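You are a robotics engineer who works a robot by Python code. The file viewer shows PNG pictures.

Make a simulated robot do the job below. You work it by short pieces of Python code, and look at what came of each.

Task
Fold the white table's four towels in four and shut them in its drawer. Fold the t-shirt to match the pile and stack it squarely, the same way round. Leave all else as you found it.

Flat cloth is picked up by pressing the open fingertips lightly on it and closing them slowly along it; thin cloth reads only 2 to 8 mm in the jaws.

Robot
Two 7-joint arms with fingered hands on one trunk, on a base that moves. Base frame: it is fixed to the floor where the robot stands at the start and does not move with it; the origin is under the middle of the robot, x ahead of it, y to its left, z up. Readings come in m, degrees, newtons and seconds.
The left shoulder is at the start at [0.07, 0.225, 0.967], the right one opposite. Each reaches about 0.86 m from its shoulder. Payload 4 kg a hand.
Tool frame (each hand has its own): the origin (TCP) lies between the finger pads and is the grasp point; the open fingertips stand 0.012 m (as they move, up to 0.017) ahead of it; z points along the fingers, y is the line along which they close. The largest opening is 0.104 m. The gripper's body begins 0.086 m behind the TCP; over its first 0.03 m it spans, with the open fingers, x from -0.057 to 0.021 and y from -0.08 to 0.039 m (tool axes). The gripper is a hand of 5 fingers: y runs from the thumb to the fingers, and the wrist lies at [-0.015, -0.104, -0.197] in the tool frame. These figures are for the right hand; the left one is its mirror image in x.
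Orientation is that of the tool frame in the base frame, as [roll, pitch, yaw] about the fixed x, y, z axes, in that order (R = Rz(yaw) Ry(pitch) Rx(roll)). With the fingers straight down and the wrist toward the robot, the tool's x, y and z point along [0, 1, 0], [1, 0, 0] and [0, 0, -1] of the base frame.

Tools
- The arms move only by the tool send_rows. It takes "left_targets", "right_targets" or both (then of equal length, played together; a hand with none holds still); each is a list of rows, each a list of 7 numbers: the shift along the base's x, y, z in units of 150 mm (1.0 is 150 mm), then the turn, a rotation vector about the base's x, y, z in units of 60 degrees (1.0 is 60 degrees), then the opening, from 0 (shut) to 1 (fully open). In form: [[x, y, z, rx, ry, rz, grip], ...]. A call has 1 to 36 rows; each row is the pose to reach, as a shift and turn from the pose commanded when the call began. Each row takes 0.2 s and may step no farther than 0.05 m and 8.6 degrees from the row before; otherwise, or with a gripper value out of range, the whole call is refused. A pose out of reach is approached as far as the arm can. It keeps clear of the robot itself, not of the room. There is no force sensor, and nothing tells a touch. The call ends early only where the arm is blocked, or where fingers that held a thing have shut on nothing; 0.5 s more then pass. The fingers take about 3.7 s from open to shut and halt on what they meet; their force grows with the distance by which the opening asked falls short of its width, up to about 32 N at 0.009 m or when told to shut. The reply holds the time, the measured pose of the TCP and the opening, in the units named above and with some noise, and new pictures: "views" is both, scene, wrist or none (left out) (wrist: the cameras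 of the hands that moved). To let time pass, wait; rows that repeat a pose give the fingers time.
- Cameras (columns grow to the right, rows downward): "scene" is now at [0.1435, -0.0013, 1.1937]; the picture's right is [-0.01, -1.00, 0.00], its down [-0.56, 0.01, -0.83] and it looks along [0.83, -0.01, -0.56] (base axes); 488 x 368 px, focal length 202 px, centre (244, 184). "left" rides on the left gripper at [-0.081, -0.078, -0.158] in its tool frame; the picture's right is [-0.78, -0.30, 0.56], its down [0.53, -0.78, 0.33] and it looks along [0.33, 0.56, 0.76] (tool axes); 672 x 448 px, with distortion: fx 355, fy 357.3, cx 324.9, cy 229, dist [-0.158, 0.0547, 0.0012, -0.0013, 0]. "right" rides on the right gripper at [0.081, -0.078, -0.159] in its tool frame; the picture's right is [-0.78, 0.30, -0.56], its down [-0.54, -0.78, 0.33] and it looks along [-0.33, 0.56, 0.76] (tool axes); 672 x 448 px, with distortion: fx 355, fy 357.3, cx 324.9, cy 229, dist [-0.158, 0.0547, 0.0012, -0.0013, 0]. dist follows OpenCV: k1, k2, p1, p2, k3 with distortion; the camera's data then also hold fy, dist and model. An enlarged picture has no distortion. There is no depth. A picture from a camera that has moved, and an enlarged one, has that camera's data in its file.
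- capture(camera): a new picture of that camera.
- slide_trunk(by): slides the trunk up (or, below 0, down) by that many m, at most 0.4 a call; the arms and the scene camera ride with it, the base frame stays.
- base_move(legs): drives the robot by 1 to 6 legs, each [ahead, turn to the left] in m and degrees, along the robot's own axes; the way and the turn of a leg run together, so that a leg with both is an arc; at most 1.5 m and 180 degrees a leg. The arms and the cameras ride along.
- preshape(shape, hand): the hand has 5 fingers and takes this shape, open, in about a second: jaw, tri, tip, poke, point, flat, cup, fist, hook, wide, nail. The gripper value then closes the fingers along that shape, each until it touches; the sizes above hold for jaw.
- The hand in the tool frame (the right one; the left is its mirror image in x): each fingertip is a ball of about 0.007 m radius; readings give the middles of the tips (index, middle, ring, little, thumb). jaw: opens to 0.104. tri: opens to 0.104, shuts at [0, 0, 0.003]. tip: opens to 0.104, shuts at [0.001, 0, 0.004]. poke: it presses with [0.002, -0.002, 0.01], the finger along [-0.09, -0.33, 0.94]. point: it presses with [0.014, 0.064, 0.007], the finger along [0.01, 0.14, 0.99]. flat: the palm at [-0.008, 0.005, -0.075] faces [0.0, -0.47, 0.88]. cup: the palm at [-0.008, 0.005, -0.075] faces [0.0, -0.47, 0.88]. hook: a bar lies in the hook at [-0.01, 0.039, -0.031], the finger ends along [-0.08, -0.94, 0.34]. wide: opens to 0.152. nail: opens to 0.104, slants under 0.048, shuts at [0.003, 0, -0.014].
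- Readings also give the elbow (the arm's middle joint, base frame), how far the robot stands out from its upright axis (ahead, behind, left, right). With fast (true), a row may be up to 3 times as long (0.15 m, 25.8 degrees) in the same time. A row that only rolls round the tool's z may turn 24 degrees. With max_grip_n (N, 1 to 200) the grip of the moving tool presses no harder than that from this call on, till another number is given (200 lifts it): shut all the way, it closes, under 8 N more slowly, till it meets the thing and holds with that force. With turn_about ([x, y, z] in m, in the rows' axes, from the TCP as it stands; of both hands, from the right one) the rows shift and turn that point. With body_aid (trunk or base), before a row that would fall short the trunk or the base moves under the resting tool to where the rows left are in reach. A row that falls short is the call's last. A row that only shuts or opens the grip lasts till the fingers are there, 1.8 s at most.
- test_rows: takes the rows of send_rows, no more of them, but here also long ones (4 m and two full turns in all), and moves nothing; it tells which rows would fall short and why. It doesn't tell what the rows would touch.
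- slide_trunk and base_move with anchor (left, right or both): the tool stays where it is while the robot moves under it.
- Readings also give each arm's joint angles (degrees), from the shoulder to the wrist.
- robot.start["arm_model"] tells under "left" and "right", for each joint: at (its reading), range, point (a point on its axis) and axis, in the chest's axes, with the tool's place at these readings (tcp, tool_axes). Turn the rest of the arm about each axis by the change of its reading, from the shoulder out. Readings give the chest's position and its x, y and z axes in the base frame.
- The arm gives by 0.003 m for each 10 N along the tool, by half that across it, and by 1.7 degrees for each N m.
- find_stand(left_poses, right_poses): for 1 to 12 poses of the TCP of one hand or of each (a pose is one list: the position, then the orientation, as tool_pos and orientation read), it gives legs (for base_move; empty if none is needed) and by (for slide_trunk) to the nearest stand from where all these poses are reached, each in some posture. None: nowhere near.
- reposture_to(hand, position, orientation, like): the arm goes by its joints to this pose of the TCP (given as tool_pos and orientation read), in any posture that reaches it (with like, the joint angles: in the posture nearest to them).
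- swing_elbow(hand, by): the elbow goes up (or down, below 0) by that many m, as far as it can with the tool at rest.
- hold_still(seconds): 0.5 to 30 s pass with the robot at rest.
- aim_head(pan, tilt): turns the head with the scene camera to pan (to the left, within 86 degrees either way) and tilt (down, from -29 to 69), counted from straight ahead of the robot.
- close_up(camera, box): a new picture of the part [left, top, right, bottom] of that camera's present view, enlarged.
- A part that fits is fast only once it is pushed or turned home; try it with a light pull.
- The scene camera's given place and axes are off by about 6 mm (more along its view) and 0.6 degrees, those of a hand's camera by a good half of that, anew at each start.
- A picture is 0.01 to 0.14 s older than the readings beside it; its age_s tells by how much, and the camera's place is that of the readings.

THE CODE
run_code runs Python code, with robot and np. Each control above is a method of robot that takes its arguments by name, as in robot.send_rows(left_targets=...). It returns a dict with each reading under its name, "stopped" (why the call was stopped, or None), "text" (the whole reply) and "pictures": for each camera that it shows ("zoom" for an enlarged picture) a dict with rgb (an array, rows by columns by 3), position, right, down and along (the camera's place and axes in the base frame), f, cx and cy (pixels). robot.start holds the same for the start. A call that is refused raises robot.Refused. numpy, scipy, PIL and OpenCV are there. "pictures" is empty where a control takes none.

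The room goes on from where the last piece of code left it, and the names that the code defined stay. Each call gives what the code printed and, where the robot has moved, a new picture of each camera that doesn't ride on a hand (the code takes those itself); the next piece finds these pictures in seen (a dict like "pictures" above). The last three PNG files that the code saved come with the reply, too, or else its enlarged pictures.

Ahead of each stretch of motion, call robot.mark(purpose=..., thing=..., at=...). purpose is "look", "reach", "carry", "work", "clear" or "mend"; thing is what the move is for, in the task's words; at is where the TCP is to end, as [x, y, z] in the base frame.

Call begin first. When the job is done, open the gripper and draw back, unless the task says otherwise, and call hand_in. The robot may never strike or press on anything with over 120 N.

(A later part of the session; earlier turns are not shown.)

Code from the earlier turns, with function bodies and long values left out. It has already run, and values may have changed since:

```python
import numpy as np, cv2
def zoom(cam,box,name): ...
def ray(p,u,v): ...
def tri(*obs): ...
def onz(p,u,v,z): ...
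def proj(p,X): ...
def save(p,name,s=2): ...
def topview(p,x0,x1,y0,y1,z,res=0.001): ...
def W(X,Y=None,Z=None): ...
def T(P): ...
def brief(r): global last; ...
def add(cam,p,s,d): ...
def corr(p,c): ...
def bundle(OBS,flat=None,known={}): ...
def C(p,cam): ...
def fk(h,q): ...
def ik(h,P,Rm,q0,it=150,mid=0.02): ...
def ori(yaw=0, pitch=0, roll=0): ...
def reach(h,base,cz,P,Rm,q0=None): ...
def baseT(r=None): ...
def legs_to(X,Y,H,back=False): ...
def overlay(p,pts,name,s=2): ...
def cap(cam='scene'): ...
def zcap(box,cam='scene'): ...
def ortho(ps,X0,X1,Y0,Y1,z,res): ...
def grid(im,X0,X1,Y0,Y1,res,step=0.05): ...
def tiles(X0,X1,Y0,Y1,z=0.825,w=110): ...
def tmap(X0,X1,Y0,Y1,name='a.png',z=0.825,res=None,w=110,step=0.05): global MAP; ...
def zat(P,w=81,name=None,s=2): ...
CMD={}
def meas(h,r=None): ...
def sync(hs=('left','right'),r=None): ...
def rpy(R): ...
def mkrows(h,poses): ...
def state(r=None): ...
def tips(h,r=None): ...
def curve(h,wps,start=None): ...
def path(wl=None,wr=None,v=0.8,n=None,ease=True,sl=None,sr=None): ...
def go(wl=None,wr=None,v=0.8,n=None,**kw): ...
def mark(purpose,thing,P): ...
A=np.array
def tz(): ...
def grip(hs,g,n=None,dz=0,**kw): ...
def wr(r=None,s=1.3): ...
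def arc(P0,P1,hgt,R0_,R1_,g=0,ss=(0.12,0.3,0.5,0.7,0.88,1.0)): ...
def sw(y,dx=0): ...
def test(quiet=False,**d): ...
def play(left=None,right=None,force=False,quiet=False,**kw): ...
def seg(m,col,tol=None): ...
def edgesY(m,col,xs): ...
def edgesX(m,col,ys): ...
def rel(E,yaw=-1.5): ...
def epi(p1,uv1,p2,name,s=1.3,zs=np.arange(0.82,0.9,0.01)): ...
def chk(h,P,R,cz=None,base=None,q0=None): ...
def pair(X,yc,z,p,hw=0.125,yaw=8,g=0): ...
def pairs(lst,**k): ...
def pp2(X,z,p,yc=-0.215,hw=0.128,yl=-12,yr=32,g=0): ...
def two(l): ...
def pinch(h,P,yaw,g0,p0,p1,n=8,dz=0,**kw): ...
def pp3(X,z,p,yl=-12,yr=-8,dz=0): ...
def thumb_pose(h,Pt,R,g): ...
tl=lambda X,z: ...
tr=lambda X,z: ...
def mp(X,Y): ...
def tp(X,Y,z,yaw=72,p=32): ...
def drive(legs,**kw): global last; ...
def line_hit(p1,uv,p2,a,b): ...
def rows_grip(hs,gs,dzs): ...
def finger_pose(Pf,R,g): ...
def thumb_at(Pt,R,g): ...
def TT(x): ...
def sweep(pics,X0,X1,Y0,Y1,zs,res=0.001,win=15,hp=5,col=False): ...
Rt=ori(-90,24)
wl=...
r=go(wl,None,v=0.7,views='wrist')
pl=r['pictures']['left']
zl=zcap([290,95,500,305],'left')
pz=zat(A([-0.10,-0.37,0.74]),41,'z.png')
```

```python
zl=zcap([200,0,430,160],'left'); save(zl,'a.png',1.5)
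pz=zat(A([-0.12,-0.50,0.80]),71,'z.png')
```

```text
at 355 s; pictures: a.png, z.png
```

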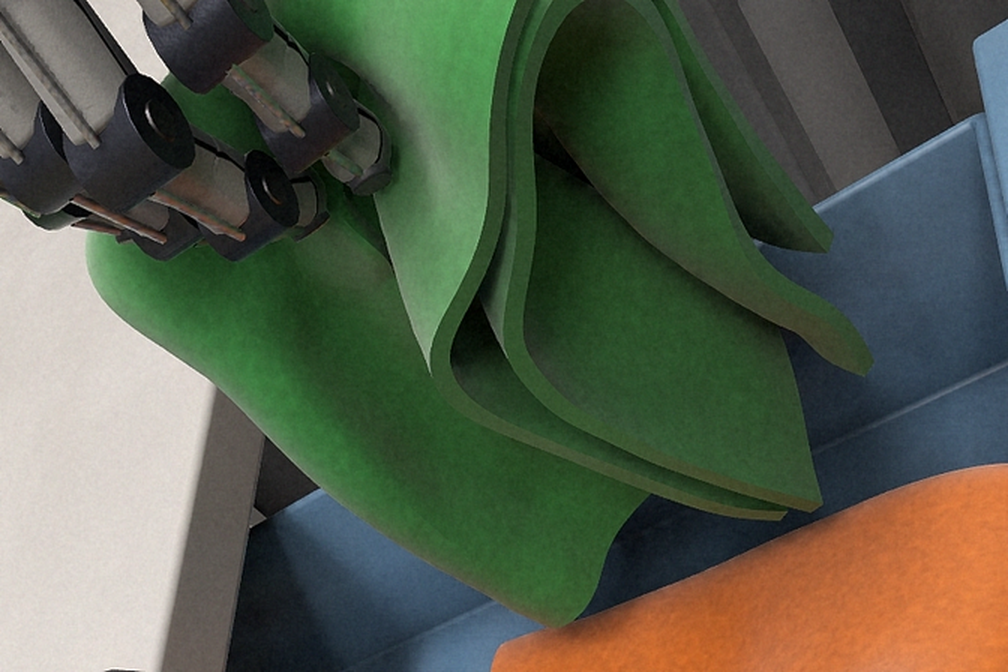

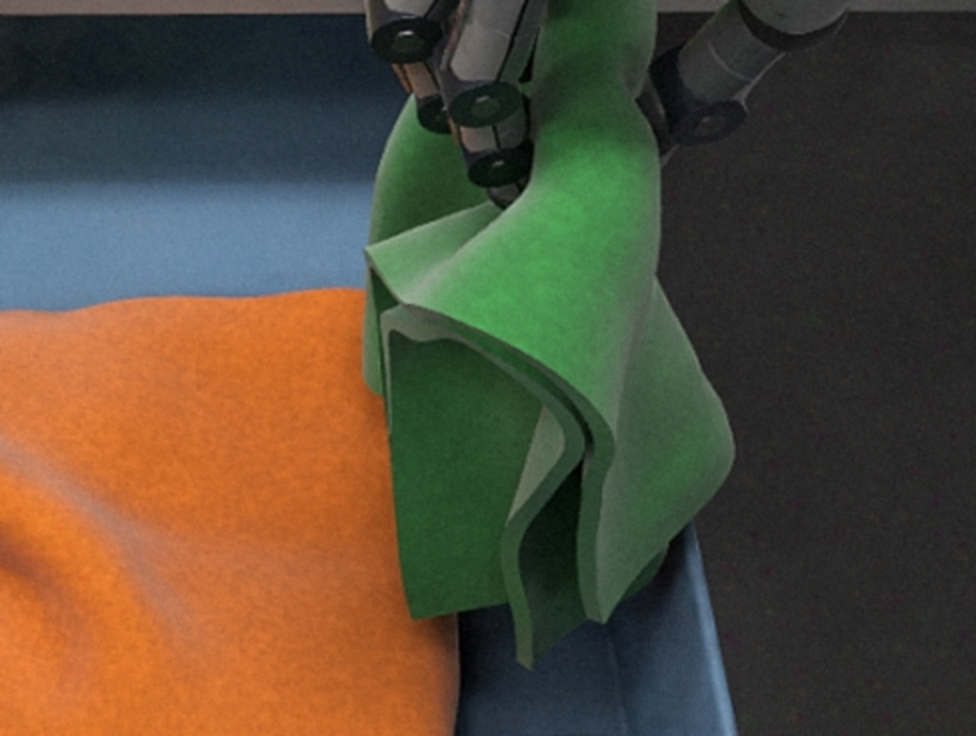

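```python
print('L3n',TT(tri((pz,412/2,617/2),(zl,820/1.5,508/1.5))))
print('L2n',TT(tri((pz,528/2,668/2),(zl,868/1.5,375/1.5))))
print('L1n',TT(tri((pz,602/2,622/2),(zl,828/1.5,252/1.5))))
print('low far',TT(tri((pz,372/2,385/2),(zl,565/1.5,626/1.5))))
print('kink',TT(tri((pz,366/2,250/2),(zl,431/1.5,372/1.5))))
print('kink L3',TT(tri((pz,385/2,320/2),(zl,515/1.5,350/1.5))))
pl=cap('left'); save(pl,'a.png',1.3)
print('spine near', TT(tri((pz,605/2,430/2),(zl,600/1.5,-30/1.5))))
```

```text
L3n (array([-0.1656, -0.4834,  0.7541]), [0.0003, 0.0003])
L2n (array([-0.1852, -0.5082,  0.7642]), [0.0001, 0.0001])
L1n (array([-0.1881, -0.5197,  0.7923]), [0.0, 0.0])
low far (array([-0.0905, -0.4812,  0.7529]), [0.0022, 0.0022])
kink (array([-0.1241, -0.4608,  0.8541]), [0.0, 0.0])
kink L3 (array([-0.1391, -0.4649,  0.8464]), [0.0004, 0.0004])
spine near (array([-0.1853, -0.5017,  0.8782]), [0.0039, 0.0039])
at 355 s; pictures: a.png
```

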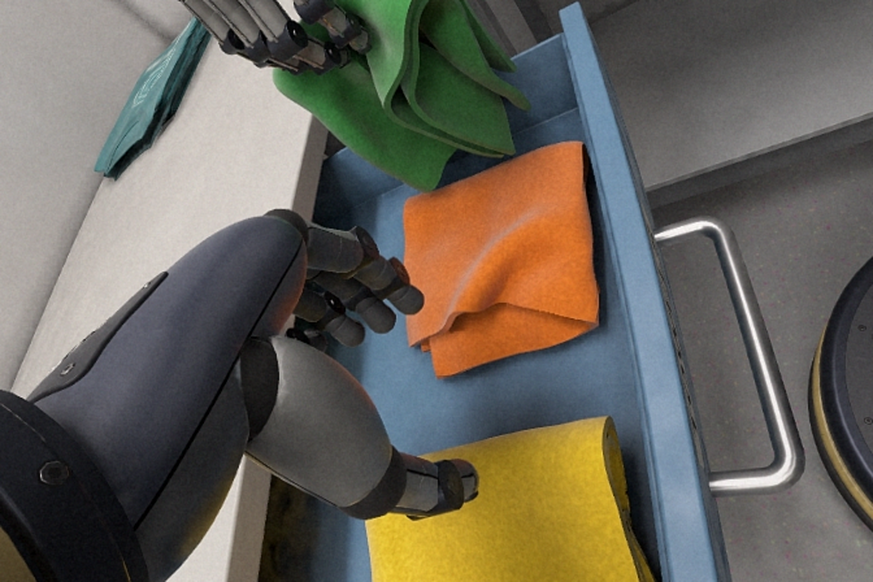

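```python
mark('mend','green towel',A([0.09,-0.42,0.85]))
wl=[(A([-0.165,-0.25,0.865]),ori(-55,8),0.65),(A([-0.19,-0.22,0.885]),ori(-42,12),0.65)]
wr_=[(A([-0.115,-0.53,0.965]),ori(90,0),0),(A([-0.03,-0.58,0.985]),ori(90,0),0)]
r=go(wl,wr_,v=0.6,views='none')
r=drive([[0.095,0]])
for P_,R_ in [(A([0.085,-0.60,0.96]),ori(90,0)),(A([0.085,-0.42,0.85]),ori(90,-20))]:
    print(chk('right',P_,R_))
save(cap('left'),'a.png',1.3)
```

```text
left [-0.1899 -0.2197  0.8858] err mm [0.1 0.3 0.8] deg 0.3 w 0.0679 elb [-0.42  0.17  1.09] q [59, 63, -81, 130, 38, -42, 39]
right [-0.0299 -0.5799  0.9853] err mm [0.1 0.1 0.3] deg 0.2 w 0.0137 elb [-0.31 -0.78  1.18] q [90, 42, -89, 63, 125, -78, -73]
t 356.6 cz 1.1758 stopped None
base [-0.547  -0.3466  0.    ] stopped None
right [ 0.085 -0.6    0.96 ] e 0.0 [ 88.  38. -89.  52. 125. -80. -80.] [-0.21 -0.76  1.17]
[ 87.587   38.1783 -88.8535  52.1442 125.0307 -80.5    -79.6118]
right [ 0.085 -0.42   0.85 ] e 0.0 [  84.   12. -102.   49.  109.  -67.  -57.] [-0.15 -0.62  1.14]
[  84.4213   11.6075 -101.6953   49.0294  108.9211  -66.9042  -57.1064]
at 359 s; pictures: scene, a.png
```

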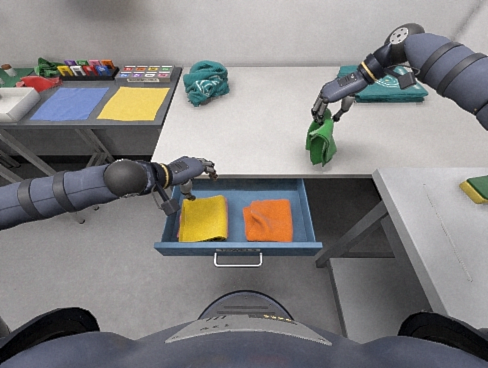

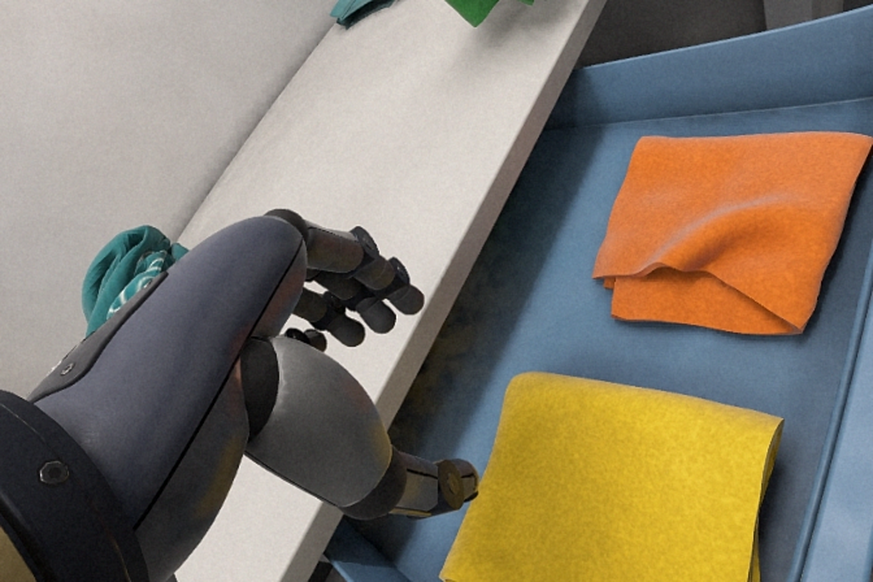

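```python
wr_=[(A([0.072,-0.585,0.958]),ori(90,-3),0),(A([0.074,-0.535,0.938]),ori(90,-14),0),(A([0.074,-0.475,0.897]),ori(90,-26),0),(A([0.074,-0.415,0.864]),ori(90,-34),0)]
r=go(None,wr_,n=11,views='none')
save(cap('left'),'a.png',1.3)
pz=zat(A([0.06,-0.47,0.84]),81,'z.png')
```

```text
left [-0.0979 -0.22    0.8857] err mm [-5.3 -0.1  2.6] deg 0.5 w 0.0679 elb [-0.33  0.16  1.09] q [59, 63, -81, 130, 38, -42, 39]
right [ 0.0679 -0.4145  0.8677] err mm [-6.1  0.5  3.7] deg 0.6 w 0.0133 elb [-0.15 -0.59  1.16] q [88, 6, -107, 51, 102, -73, -47]
t 363.2 cz 1.1771 stopped None
at 363 s; pictures: scene, a.png, z.png
```

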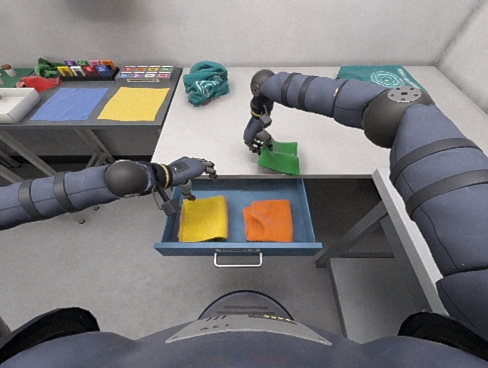

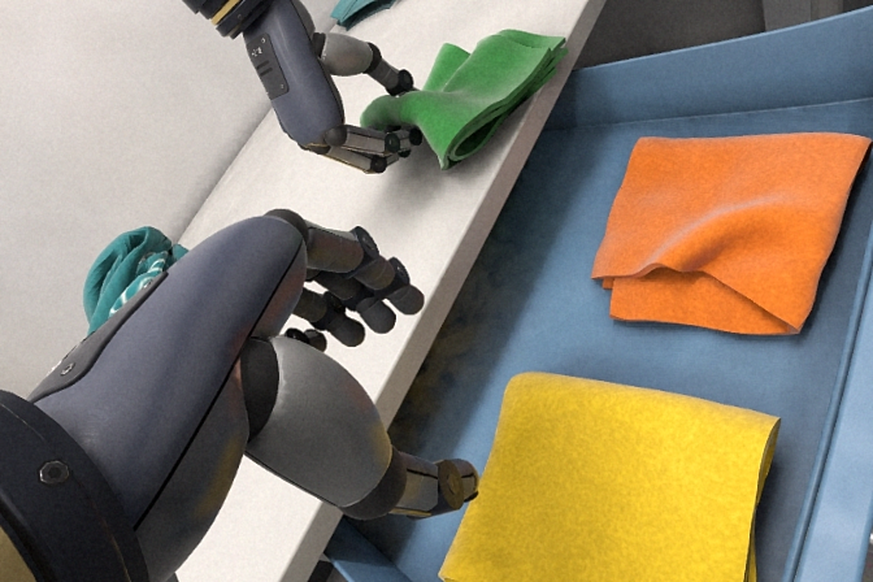

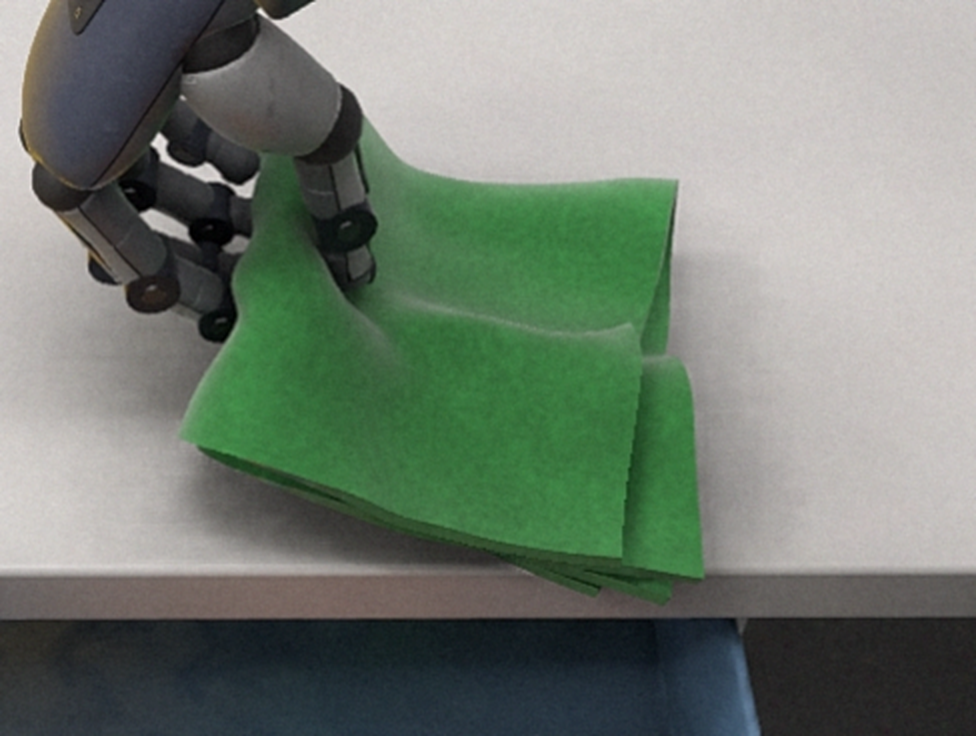

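```python
sync()
P0,R0_,_=CMD['right']
rows=[(P0+A(d_),R0_,g) for d_,g in [([0,0.001,-0.002],0.17),([0,0.002,-0.003],0.23),([0,0.005,-0.002],0.29),([0,0.011,0.001],0.35),([0,0.02,0.008],0.41),([-0.003,0.03,0.022],0.47),([-0.008,0.036,0.045],0.53)]]
r=play(right=rows,views='wrist')
save(r['pictures']['right'],'b.png',1.3)
save(zcap([260,0,470,140],'left'),'a.png',1.3)
pz=zat(A([0.06,-0.47,0.84]),81,'z.png')
```

```text
left [-0.0981 -0.2198  0.8858] err mm [-0.2  0.2  0.1] deg 0.1 w 0.0679 elb [-0.33  0.16  1.09] q [59, 63, -81, 130, 38, -42, 39]
right [ 0.0598 -0.3788  0.9131] err mm [-0.1 -0.3  0.4] deg 0.2 w 0.0532 elb [-0.15 -0.57  1.18] q [92, 3, -104, 52, 102, -78, -43]
t 365.1 cz 1.177 stopped None
at 365 s; pictures: scene, b.png, a.png, z.png
```

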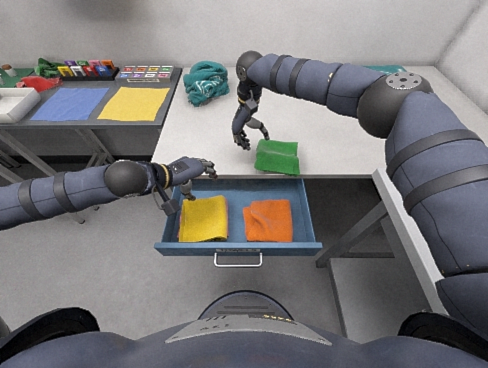

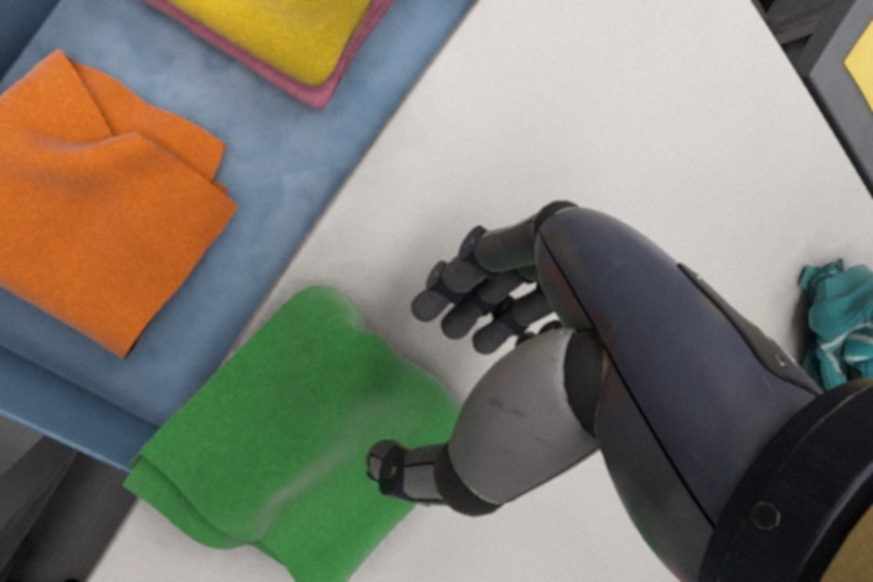

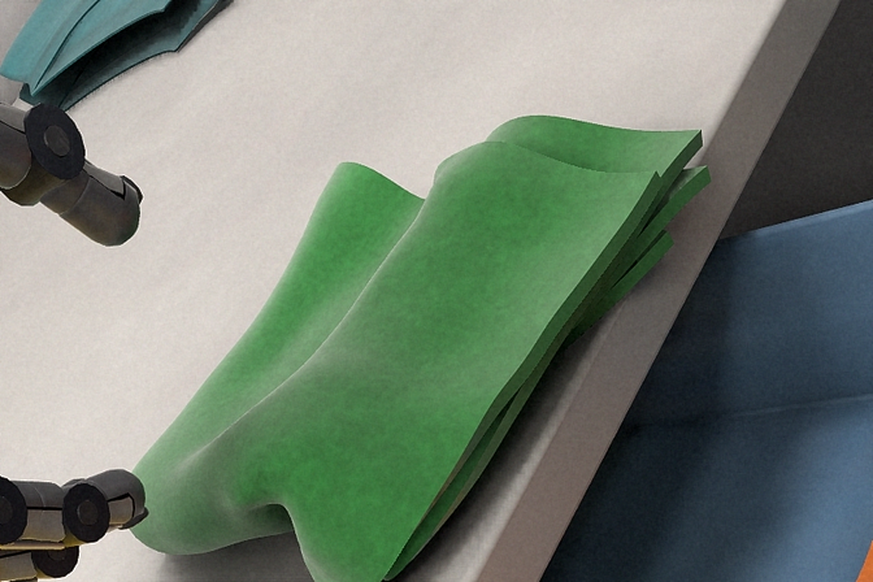

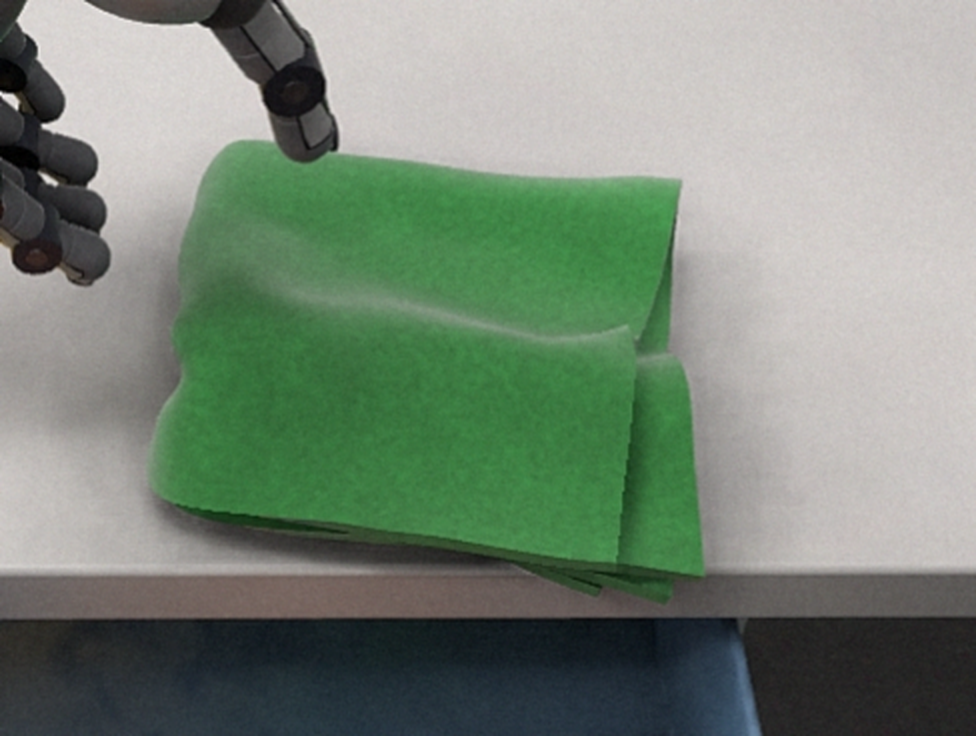

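```python
m=tmap(-0.04,0.19,-0.58,-0.36,'m.png',z=0.838,step=0.02,w=81)
zl=zcap([260,0,470,140],'left'); zr=zcap([80,200,400,447],'right'); zs_=zat(A([0.06,-0.47,0.84]),61,'z.png')
Xs,Ys,Z,S=sweep([zl,zr,zs_],-0.01,0.17,-0.56,-0.38,np.arange(0.82,0.89,0.0015),hp=3,win=10)
print(Ys[::15].round(3))
for i in range(0,len(Xs),10): print(round(Xs[i],3),(Z[i,::15]*1000).round().astype(int),(S[i,::15]*100).round().astype(int))
```

```text
[-0.38  -0.395 -0.41  -0.425 -0.44  -0.455 -0.47  -0.485 -0.5   -0.515 -0.53  -0.545 -0.56 ]
0.17 [829 820 838 854 820 830 845 850 824 821 821 847 836] [18 21 23  7 11  8  6  7 10  7  7  3  5]
0.16 [833 836 850 839 823 827 841 839 838 839 820 856 830] [11 17 12  8 12  7  9  7  7  4  5  5  2]
0.15 [863 839 859 842 835 847 845 841 868 847 830 821 826] [14 19 12 12 10 10  6  8 10  5  2  5  3]
0.14 [839 841 845 850 851 850 848 848 848 850 823 821 842] [14 15  5 12  9 41 39 23 13  9 15  7  4]
0.13 [830 854 880 836 880 850 850 850 851 853 824 830 839] [44 17  7 12 10 44 68 76 63 38 13  6  5]
0.12 [830 859 848 868 839 845 850 850 853 856 859 877 854] [64 15  6 11 11 14 33 47 56 43 12  4  3]
0.11 [845 848 887 857 850 847 848 851 854 857 860 838 838] [34 13 10 11 18 19 27 31 29 18 19 10  3]
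0.1 [856 857 857 863 835 847 845 847 862 850 851 835 820] [35 10 27 13 14 13 24 19 21 11 28 19 17]
0.09 [880 871 857 866 844 878 844 844 847 847 844 844 823] [32 10 21 19 13  7 16 12 13  9 48 10 43]
0.08 [844 865 851 856 853 853 845 845 845 842 844 844 824] [24 11 23 12 14 17 19 19 13 12  8  8 27]
0.07 [835 866 866 863 854 854 856 848 824 847 862 842 830] [40 43 32  9 33 45 17 16 11 23 10 12 22]
0.06 [878 869 866 868 865 857 857 859 856 850 838 851 827] [35 47 33 14 14 45 56 37 11 15 17 10 24]
0.05 [826 871 868 823 886 859 859 859 857 857 856 884 824] [32 24 13 10 22 24 39 53 13 16 14  4 24]
0.04 [859 871 868 823 859 889 860 862 866 857 857 820 827] [29 21 13  6 12 15 23 23 15 21 20 10 38]
0.03 [859 868 860 887 856 854 859 860 866 857 856 820 827] [28 15 11 10 18 14 16 16 21 28 18 18 35]
0.02 [856 823 823 820 848 851 850 853 866 854 850 869 820] [21 23 17 16 16 14 20 16 23 23 19 18 27]
0.01 [824 823 823 823 824 826 847 848 851 847 844 865 820] [52 57 40 21 30 14 17 14 32 20 23 16 32]
-0.0 [823 823 823 823 823 823 823 871 847 884 839 823 823] [78 84 83 72 46 38 28 16 38 19 24 45 74]
-0.01 [823 823 823 823 845 824 830 871 845 839 886 823 823] [71 72 63 52 64 31 33 22 48 11 14 53 73]
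at 365 s; pictures: m.png, z.png
```

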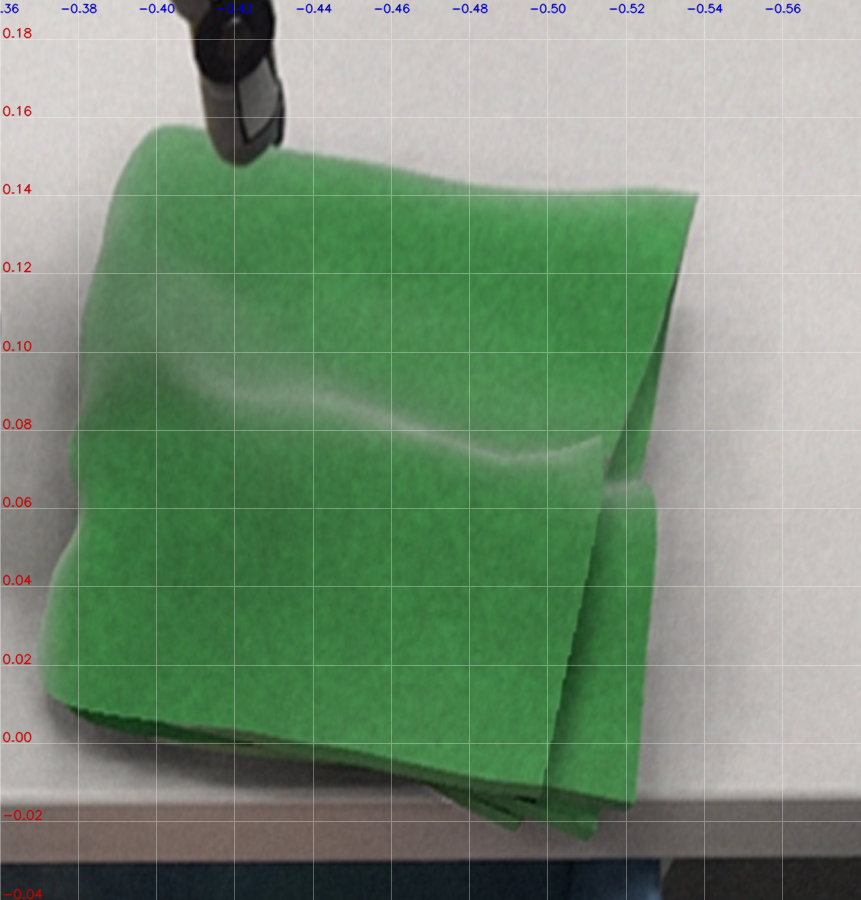

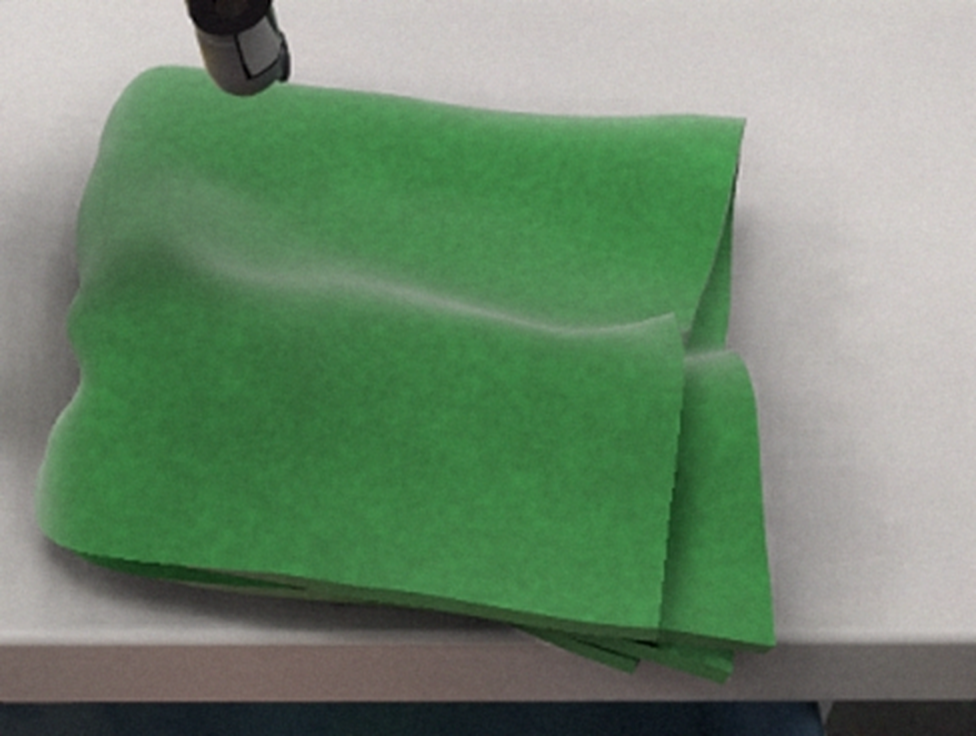

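```python
mark('reach','green towel',A([0.005,-0.44,0.825]))
def Rr(p): return ori(-6,p)
Pf=A([0.031,-0.444,0.841])
wr_=[(A([0.04,-0.41,0.925]),ori(50,-5),0.5),finger_pose(Pf+A([-0.005,0,0.075]),ori(8,28),0.47),finger_pose(Pf+A([-0.004,0,0.03]),Rr(41),0.47),finger_pose(Pf,Rr(42),0.47)]
r=go(None,wr_,v=0.8,views='wrist')
print(tips('right'))
save(r['pictures']['right'],'b.png',1.3)
save(zcap([260,0,470,140],'left'),'a.png',1.3)
```

```text
left [-0.0983 -0.2198  0.8858] err mm [-0.4  0.2  0.1] deg 0.0 w 0.0679 elb [-0.33  0.16  1.09] q [59, 63, -81, 130, 38, -42, 39]
right [ 0.0049 -0.4415  0.8244] err mm [-0.2 -0.2  1.5] deg 0.1 w 0.0493 elb [-0.23 -0.72  1.02] q [58, 30, -106, 107, -27, -90, 110]
t 369.4 cz 1.1767 stopped None
[[ 0.0317 -0.4381  0.8427]
 [ 0.0301 -0.4552  0.8429]
 [ 0.0258 -0.4706  0.8459]
 [ 0.018  -0.4843  0.8562]
 [-0.0174 -0.4389  0.8002]]
at 369 s; pictures: scene, b.png, a.png
```

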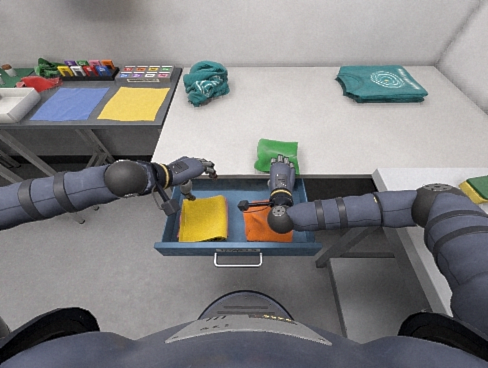

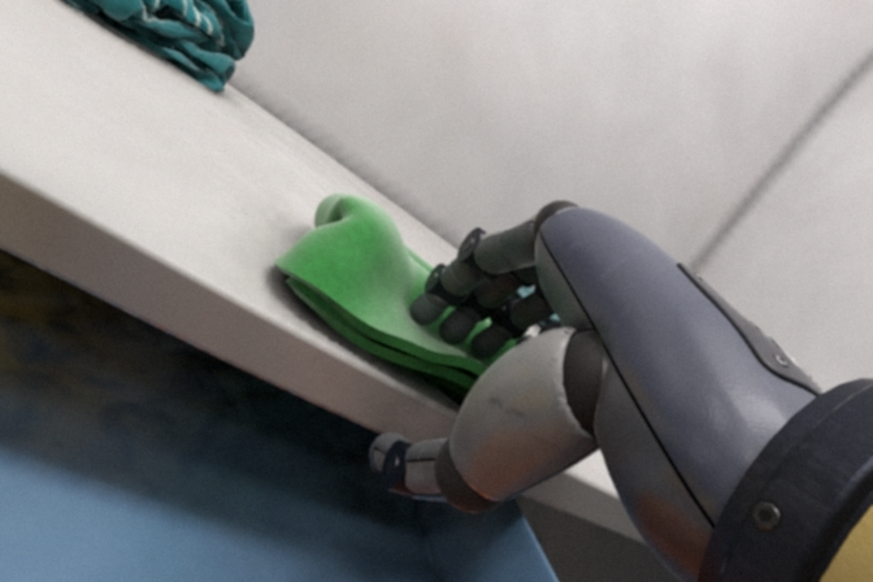

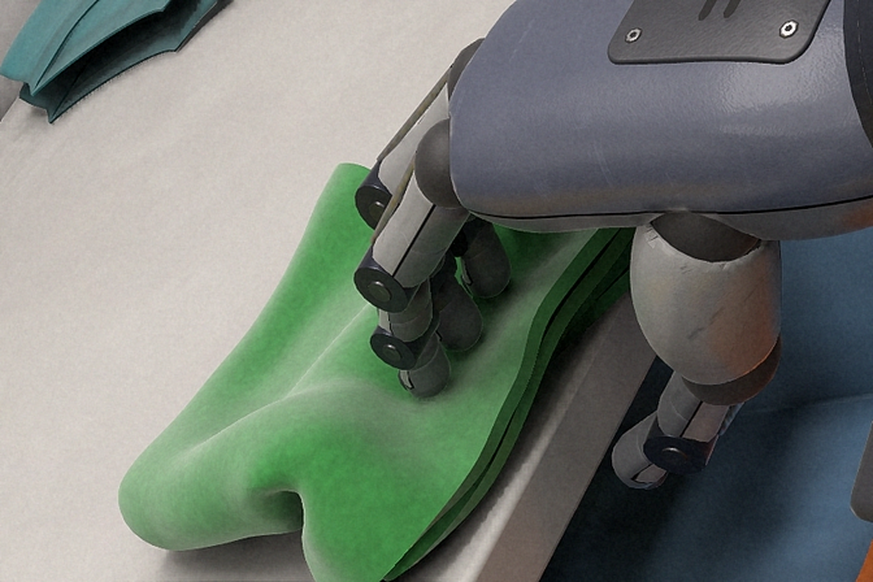

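```python
rows=[finger_pose([x,-0.444,0.8395],Rr(pt),g) for x,pt,g in [(0.027,43,0.45),(0.021,44,0.42),(0.014,46,0.39),(0.008,47,0.36),(0.006,47,0.33)]]
r=play(right=rows,views='none')
save(zcap([260,0,470,140],'left'),'c.png',1.3)
rows=[thumb_at([x,-0.441,z_],Rr(pt),g) for x,z_,pt,g in [(-0.019,0.808,47,0.33),(-0.0135,0.814,46,0.3),(-0.0125,0.821,44,0.26),(-0.012,0.827,42,0.21),(-0.0115,0.831,40,0.16),(-0.011,0.834,38,0.11),(-0.009,0.838,38,0.05),(-0.007,0.841,38,0.0)]]
r=play(right=rows,views='wrist',max_grip_n=10)
print(tips('right'))
save(r['pictures']['right'],'b.png',1.3)
save(zcap([260,0,470,140],'left'),'a.png',1.3)
```

```text
left [-0.0979 -0.2199  0.8857] err mm [0.  0.1 0. ] deg 0.1 w 0.0679 elb [-0.33  0.16  1.09] q [59, 63, -81, 130, 39, -42, 39]
right [-0.0135 -0.4421  0.8248] err mm [-0.2 -0.1  0.2] deg 0.4 w 0.0373 elb [-0.24 -0.72  1.  ] q [56, 30, -108, 108, -34, -94, 111]
t 370.9 cz 1.1766 stopped None
left [-0.0979 -0.2199  0.8857] err mm [0.  0.1 0. ] deg 0.1 w 0.0679 elb [-0.33  0.16  1.09] q [59, 63, -81, 130, 39, -42, 39]
right [-0.0027 -0.4415  0.8482] err mm [-0.1 -0.1 -0.1] deg 0.3 w 0.0175 elb [-0.23 -0.73  1.03] q [60, 32, -103, 113, -20, -90, 106]
t 373.1 cz 1.1755 stopped None
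[[ 0.0104 -0.4365  0.8539]
 [ 0.0093 -0.4542  0.8557]
 [ 0.0047 -0.4698  0.8552]
 [-0.0039 -0.4848  0.866 ]
 [-0.0067 -0.4397  0.8445]]
at 373 s; pictures: scene, c.png, b.png, a.png
```

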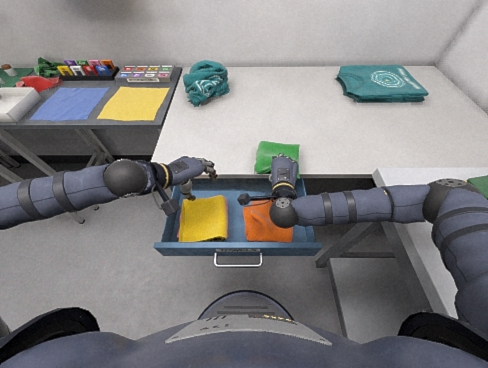

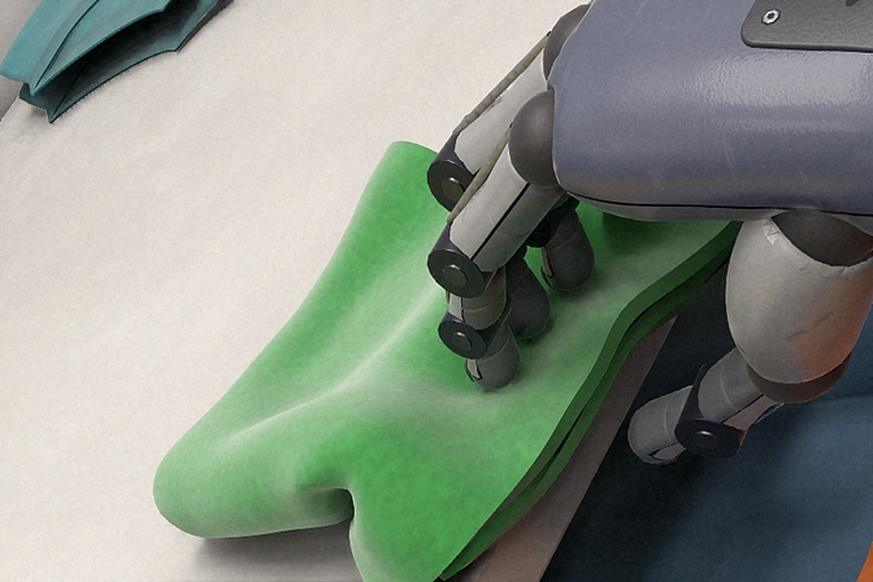

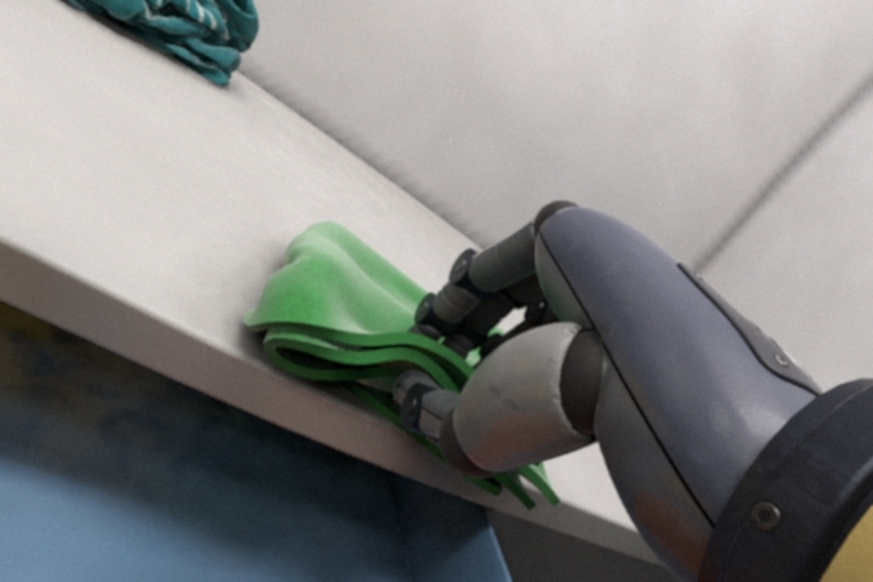

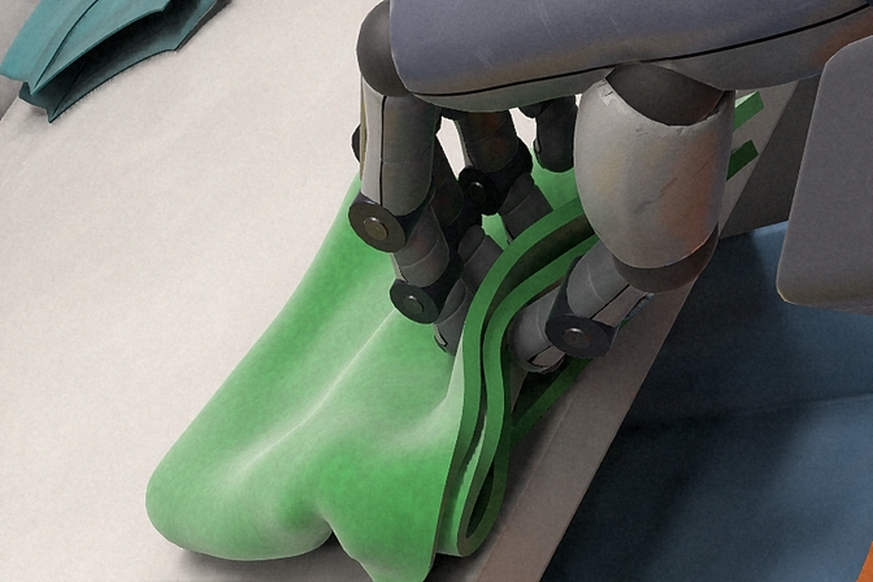

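```python
mark('mend','green towel',A([0.0,-0.44,0.825]))
rows=[thumb_at([x,-0.441,z_],Rr(pt),g) for x,z_,pt,g in [(-0.012,0.835,39,0.2),(-0.015,0.829,40,0.26),(-0.016,0.821,41,0.32),(-0.016,0.813,42,0.38),(-0.015,0.806,42,0.43),(-0.014,0.7985,42,0.45)]]
def tf(Pt,Pf,yaw=-6):
    d_=A(Pf)-A(Pt); sep=np.linalg.norm(d_); pt=np.degrees(np.arctan2(d_[2],np.hypot(d_[0],d_[1])))
    return thumb_at(Pt,ori(yaw,pt),max(0,(sep-0.015)/0.104))
for xf in (0.027,0.022,0.017,0.012):
    rows.append(tf([-0.0145,-0.441,0.7985],[xf,-0.444,0.8392]))
print([ (round(x[2],2)) for x in rows], rpy(rows[-1][1]))
r=play(right=rows,views='wrist')
print(tips('right'))
save(r['pictures']['right'],'b.png',1.3)
save(zcap([260,0,470,140],'left'),'a.png',1.3)
```

```text
[0.2, 0.26, 0.32, 0.38, 0.43, 0.45, np.float64(0.42), np.float64(0.38), np.float64(0.35), np.float64(0.32)] [123.23540793424127, 0.0, 100.6]
left [-0.098  -0.22    0.8857] err mm [-0.1  0.   0. ] deg 0.1 w 0.0679 elb [-0.33  0.16  1.09] q [59, 63, -81, 130, 39, -42, 39]
right [-0.0033 -0.4422  0.8217] err mm [ 0.2 -0.   0.8] deg 0.2 w 0.0337 elb [-0.24 -0.71  0.99] q [54, 27, -112, 100, -44, -97, 116]
t 375.7 cz 1.1757 stopped None
[[ 0.0143 -0.4379  0.8398]
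 [ 0.0132 -0.4551  0.8414]
 [ 0.0064 -0.4717  0.8419]
 [-0.0039 -0.4853  0.8491]
 [-0.0132 -0.4416  0.8008]]
at 376 s; pictures: scene, b.png, a.png
```

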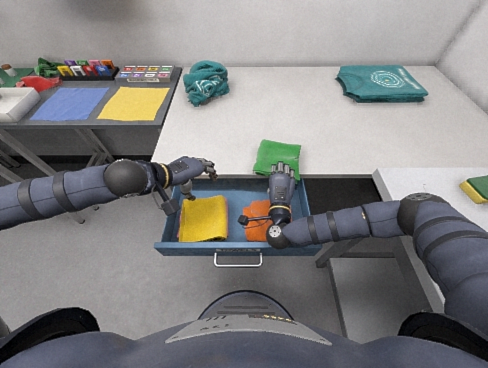

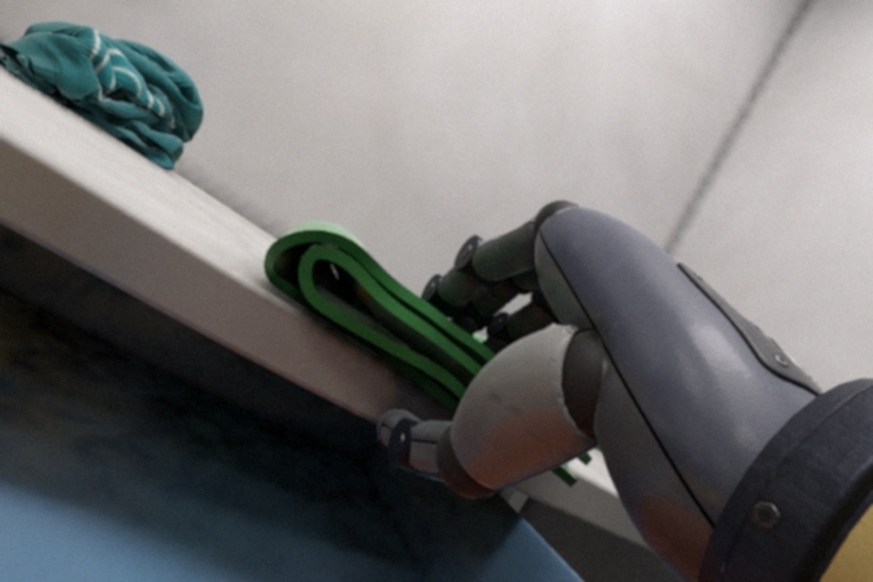

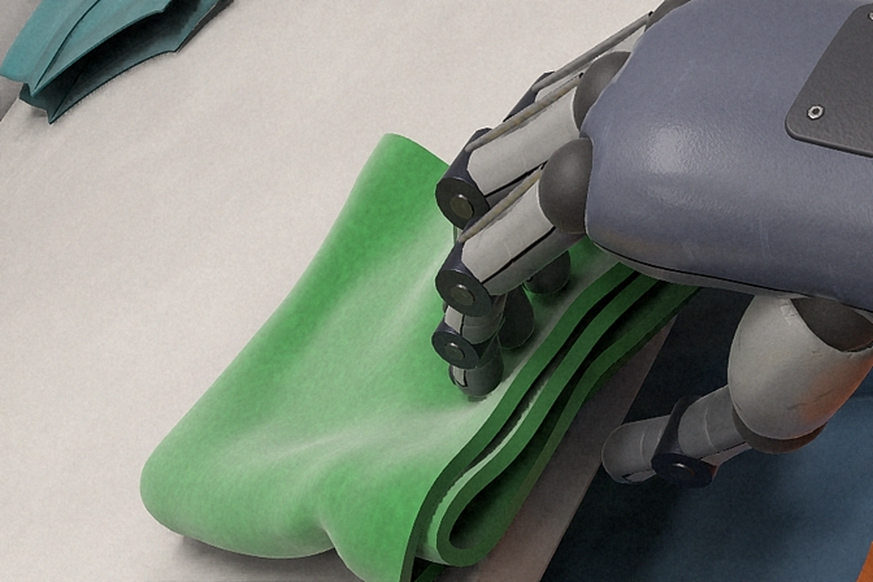

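```python
Pt=[-0.0145,-0.441,0.7985]
rows=[tf(Pt,[0.016,-0.444,0.849]),tf(Pt,[0.026,-0.444,0.852]),tf(Pt,[0.035,-0.444,0.849]),tf(Pt,[0.037,-0.444,0.842]),tf(Pt,[0.036,-0.444,0.8392])]
for xf in (0.030,0.024,0.018,0.012): rows.append(tf(Pt,[xf,-0.444,0.8392]))
r=play(right=rows,views='wrist')
print(tips('right'))
save(zcap([160,140,440,380],'right'),'b.png',1.3)
save(zcap([260,0,470,140],'left'),'a.png',1.3)
```

```text
left [-0.0979 -0.22    0.8859] err mm [0.  0.  0.2] deg 0.1 w 0.0679 elb [-0.33  0.16  1.09] q [59, 63, -81, 130, 39, -42, 39]
right [-0.0041 -0.4421  0.8212] err mm [-0.6  0.1  0.3] deg 0.2 w 0.0365 elb [-0.24 -0.71  0.99] q [54, 27, -111, 100, -44, -97, 116]
t 378.3 cz 1.1759 stopped None
[[ 0.0134 -0.4377  0.8393]
 [ 0.0111 -0.4558  0.8411]
 [ 0.0065 -0.4713  0.8403]
 [-0.0046 -0.4854  0.8477]
 [-0.0138 -0.4402  0.803 ]]
at 379 s; pictures: scene, b.png, a.png
```

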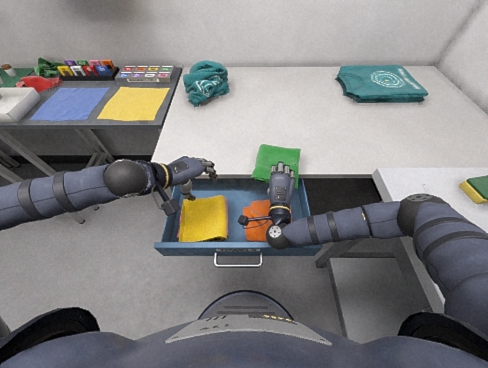

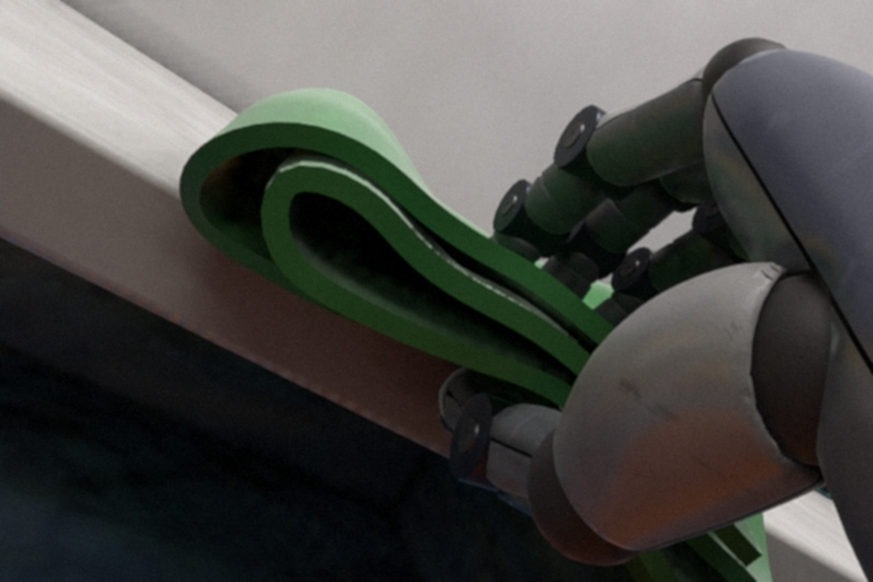

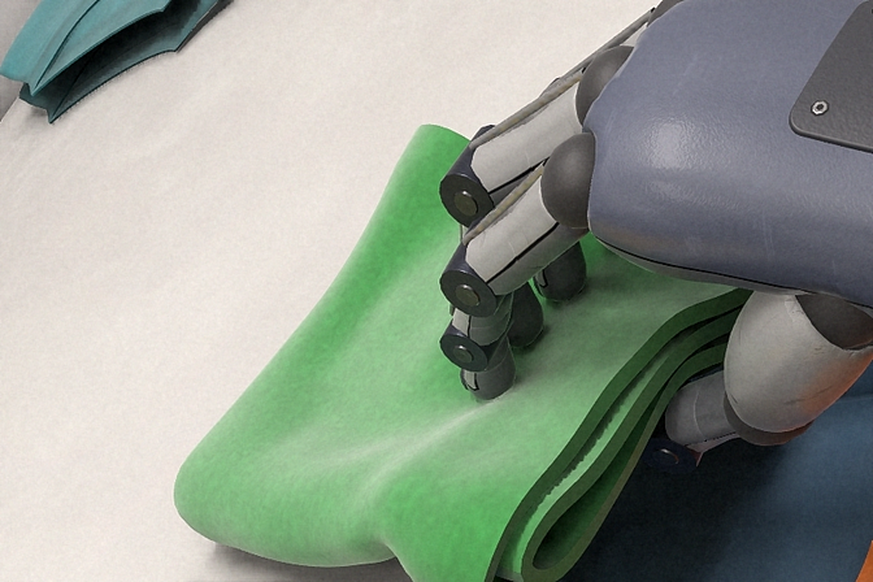

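```python
rows=[thumb_at([x,-0.441,z_],Rr(pt),g) for x,z_,pt,g in [(-0.0125,0.807,55,0.3),(-0.012,0.813,52,0.27),(-0.012,0.819,49,0.23),(-0.0115,0.825,46,0.18),(-0.011,0.830,43,0.13),(-0.010,0.834,40,0.07),(-0.008,0.839,38,0.0)]]
r=play(right=rows,views='wrist',max_grip_n=10)
print(tips('right'))
save(zcap([160,140,440,380],'right'),'b.png',1.3)
save(zcap([260,0,470,140],'left'),'a.png',1.3)
```

```text
left [-0.0978 -0.2198  0.8857] err mm [0.2 0.2 0. ] deg 0.1 w 0.0679 elb [-0.33  0.16  1.09] q [59, 63, -81, 130, 39, -42, 39]
right [-0.0039 -0.4422  0.846 ] err mm [-0.3 -0.8 -0.3] deg 0.2 w 0.0168 elb [-0.23 -0.73  1.03] q [60, 32, -103, 114, -20, -90, 105]
t 381.0 cz 1.1752 stopped None
[[ 0.01   -0.4382  0.8514]
 [ 0.0082 -0.4548  0.8526]
 [ 0.0031 -0.4704  0.8526]
 [-0.0047 -0.4849  0.8636]
 [-0.0096 -0.4405  0.8398]]
at 381 s; pictures: scene, b.png, a.png
```

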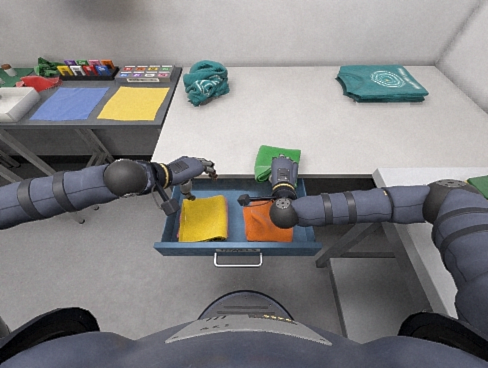

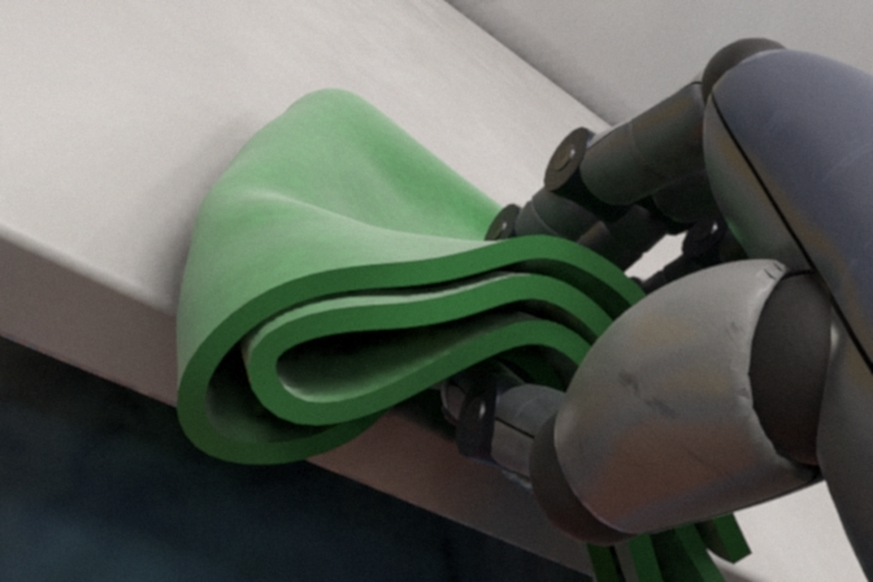

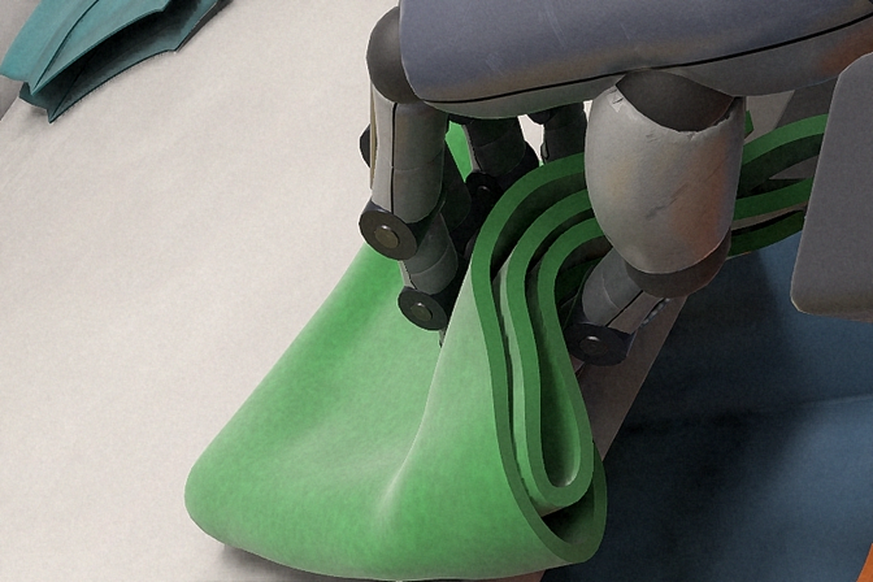

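```python
mark('carry','green towel',A([-0.165,-0.425,0.775]))
wr_=[(A([-0.002,-0.442,0.885]),Rr(30),0),(A([-0.005,-0.438,0.945]),Rr(12),0),(A([-0.035,-0.43,0.955]),ori(-2,-2),0),(A([-0.05,-0.425,0.92]),ori(0,-6),0)]
r=go(None,wr_,v=0.5,views='wrist')
pr=r['pictures']['right']; save(pr,'b.png',1.3)
pl=cap('left'); save(pl,'a.png',1.3)
pz=zat(A([-0.06,-0.43,0.82]),101,'z.png')
```

```text
left [-0.0978 -0.2199  0.8858] err mm [0.1 0.1 0.1] deg 0.1 w 0.0679 elb [-0.33  0.16  1.09] q [59, 63, -81, 130, 39, -42, 39]
right [-0.0503 -0.426   0.9197] err mm [-0.3 -1.  -0.3] deg 0.4 w 0.0138 elb [-0.21 -0.74  1.1 ] q [74, 34, -80, 116, 48, -90, 78]
t 383.8 cz 1.1756 stopped None
at 386 s; pictures: scene, b.png, a.png, z.png
```

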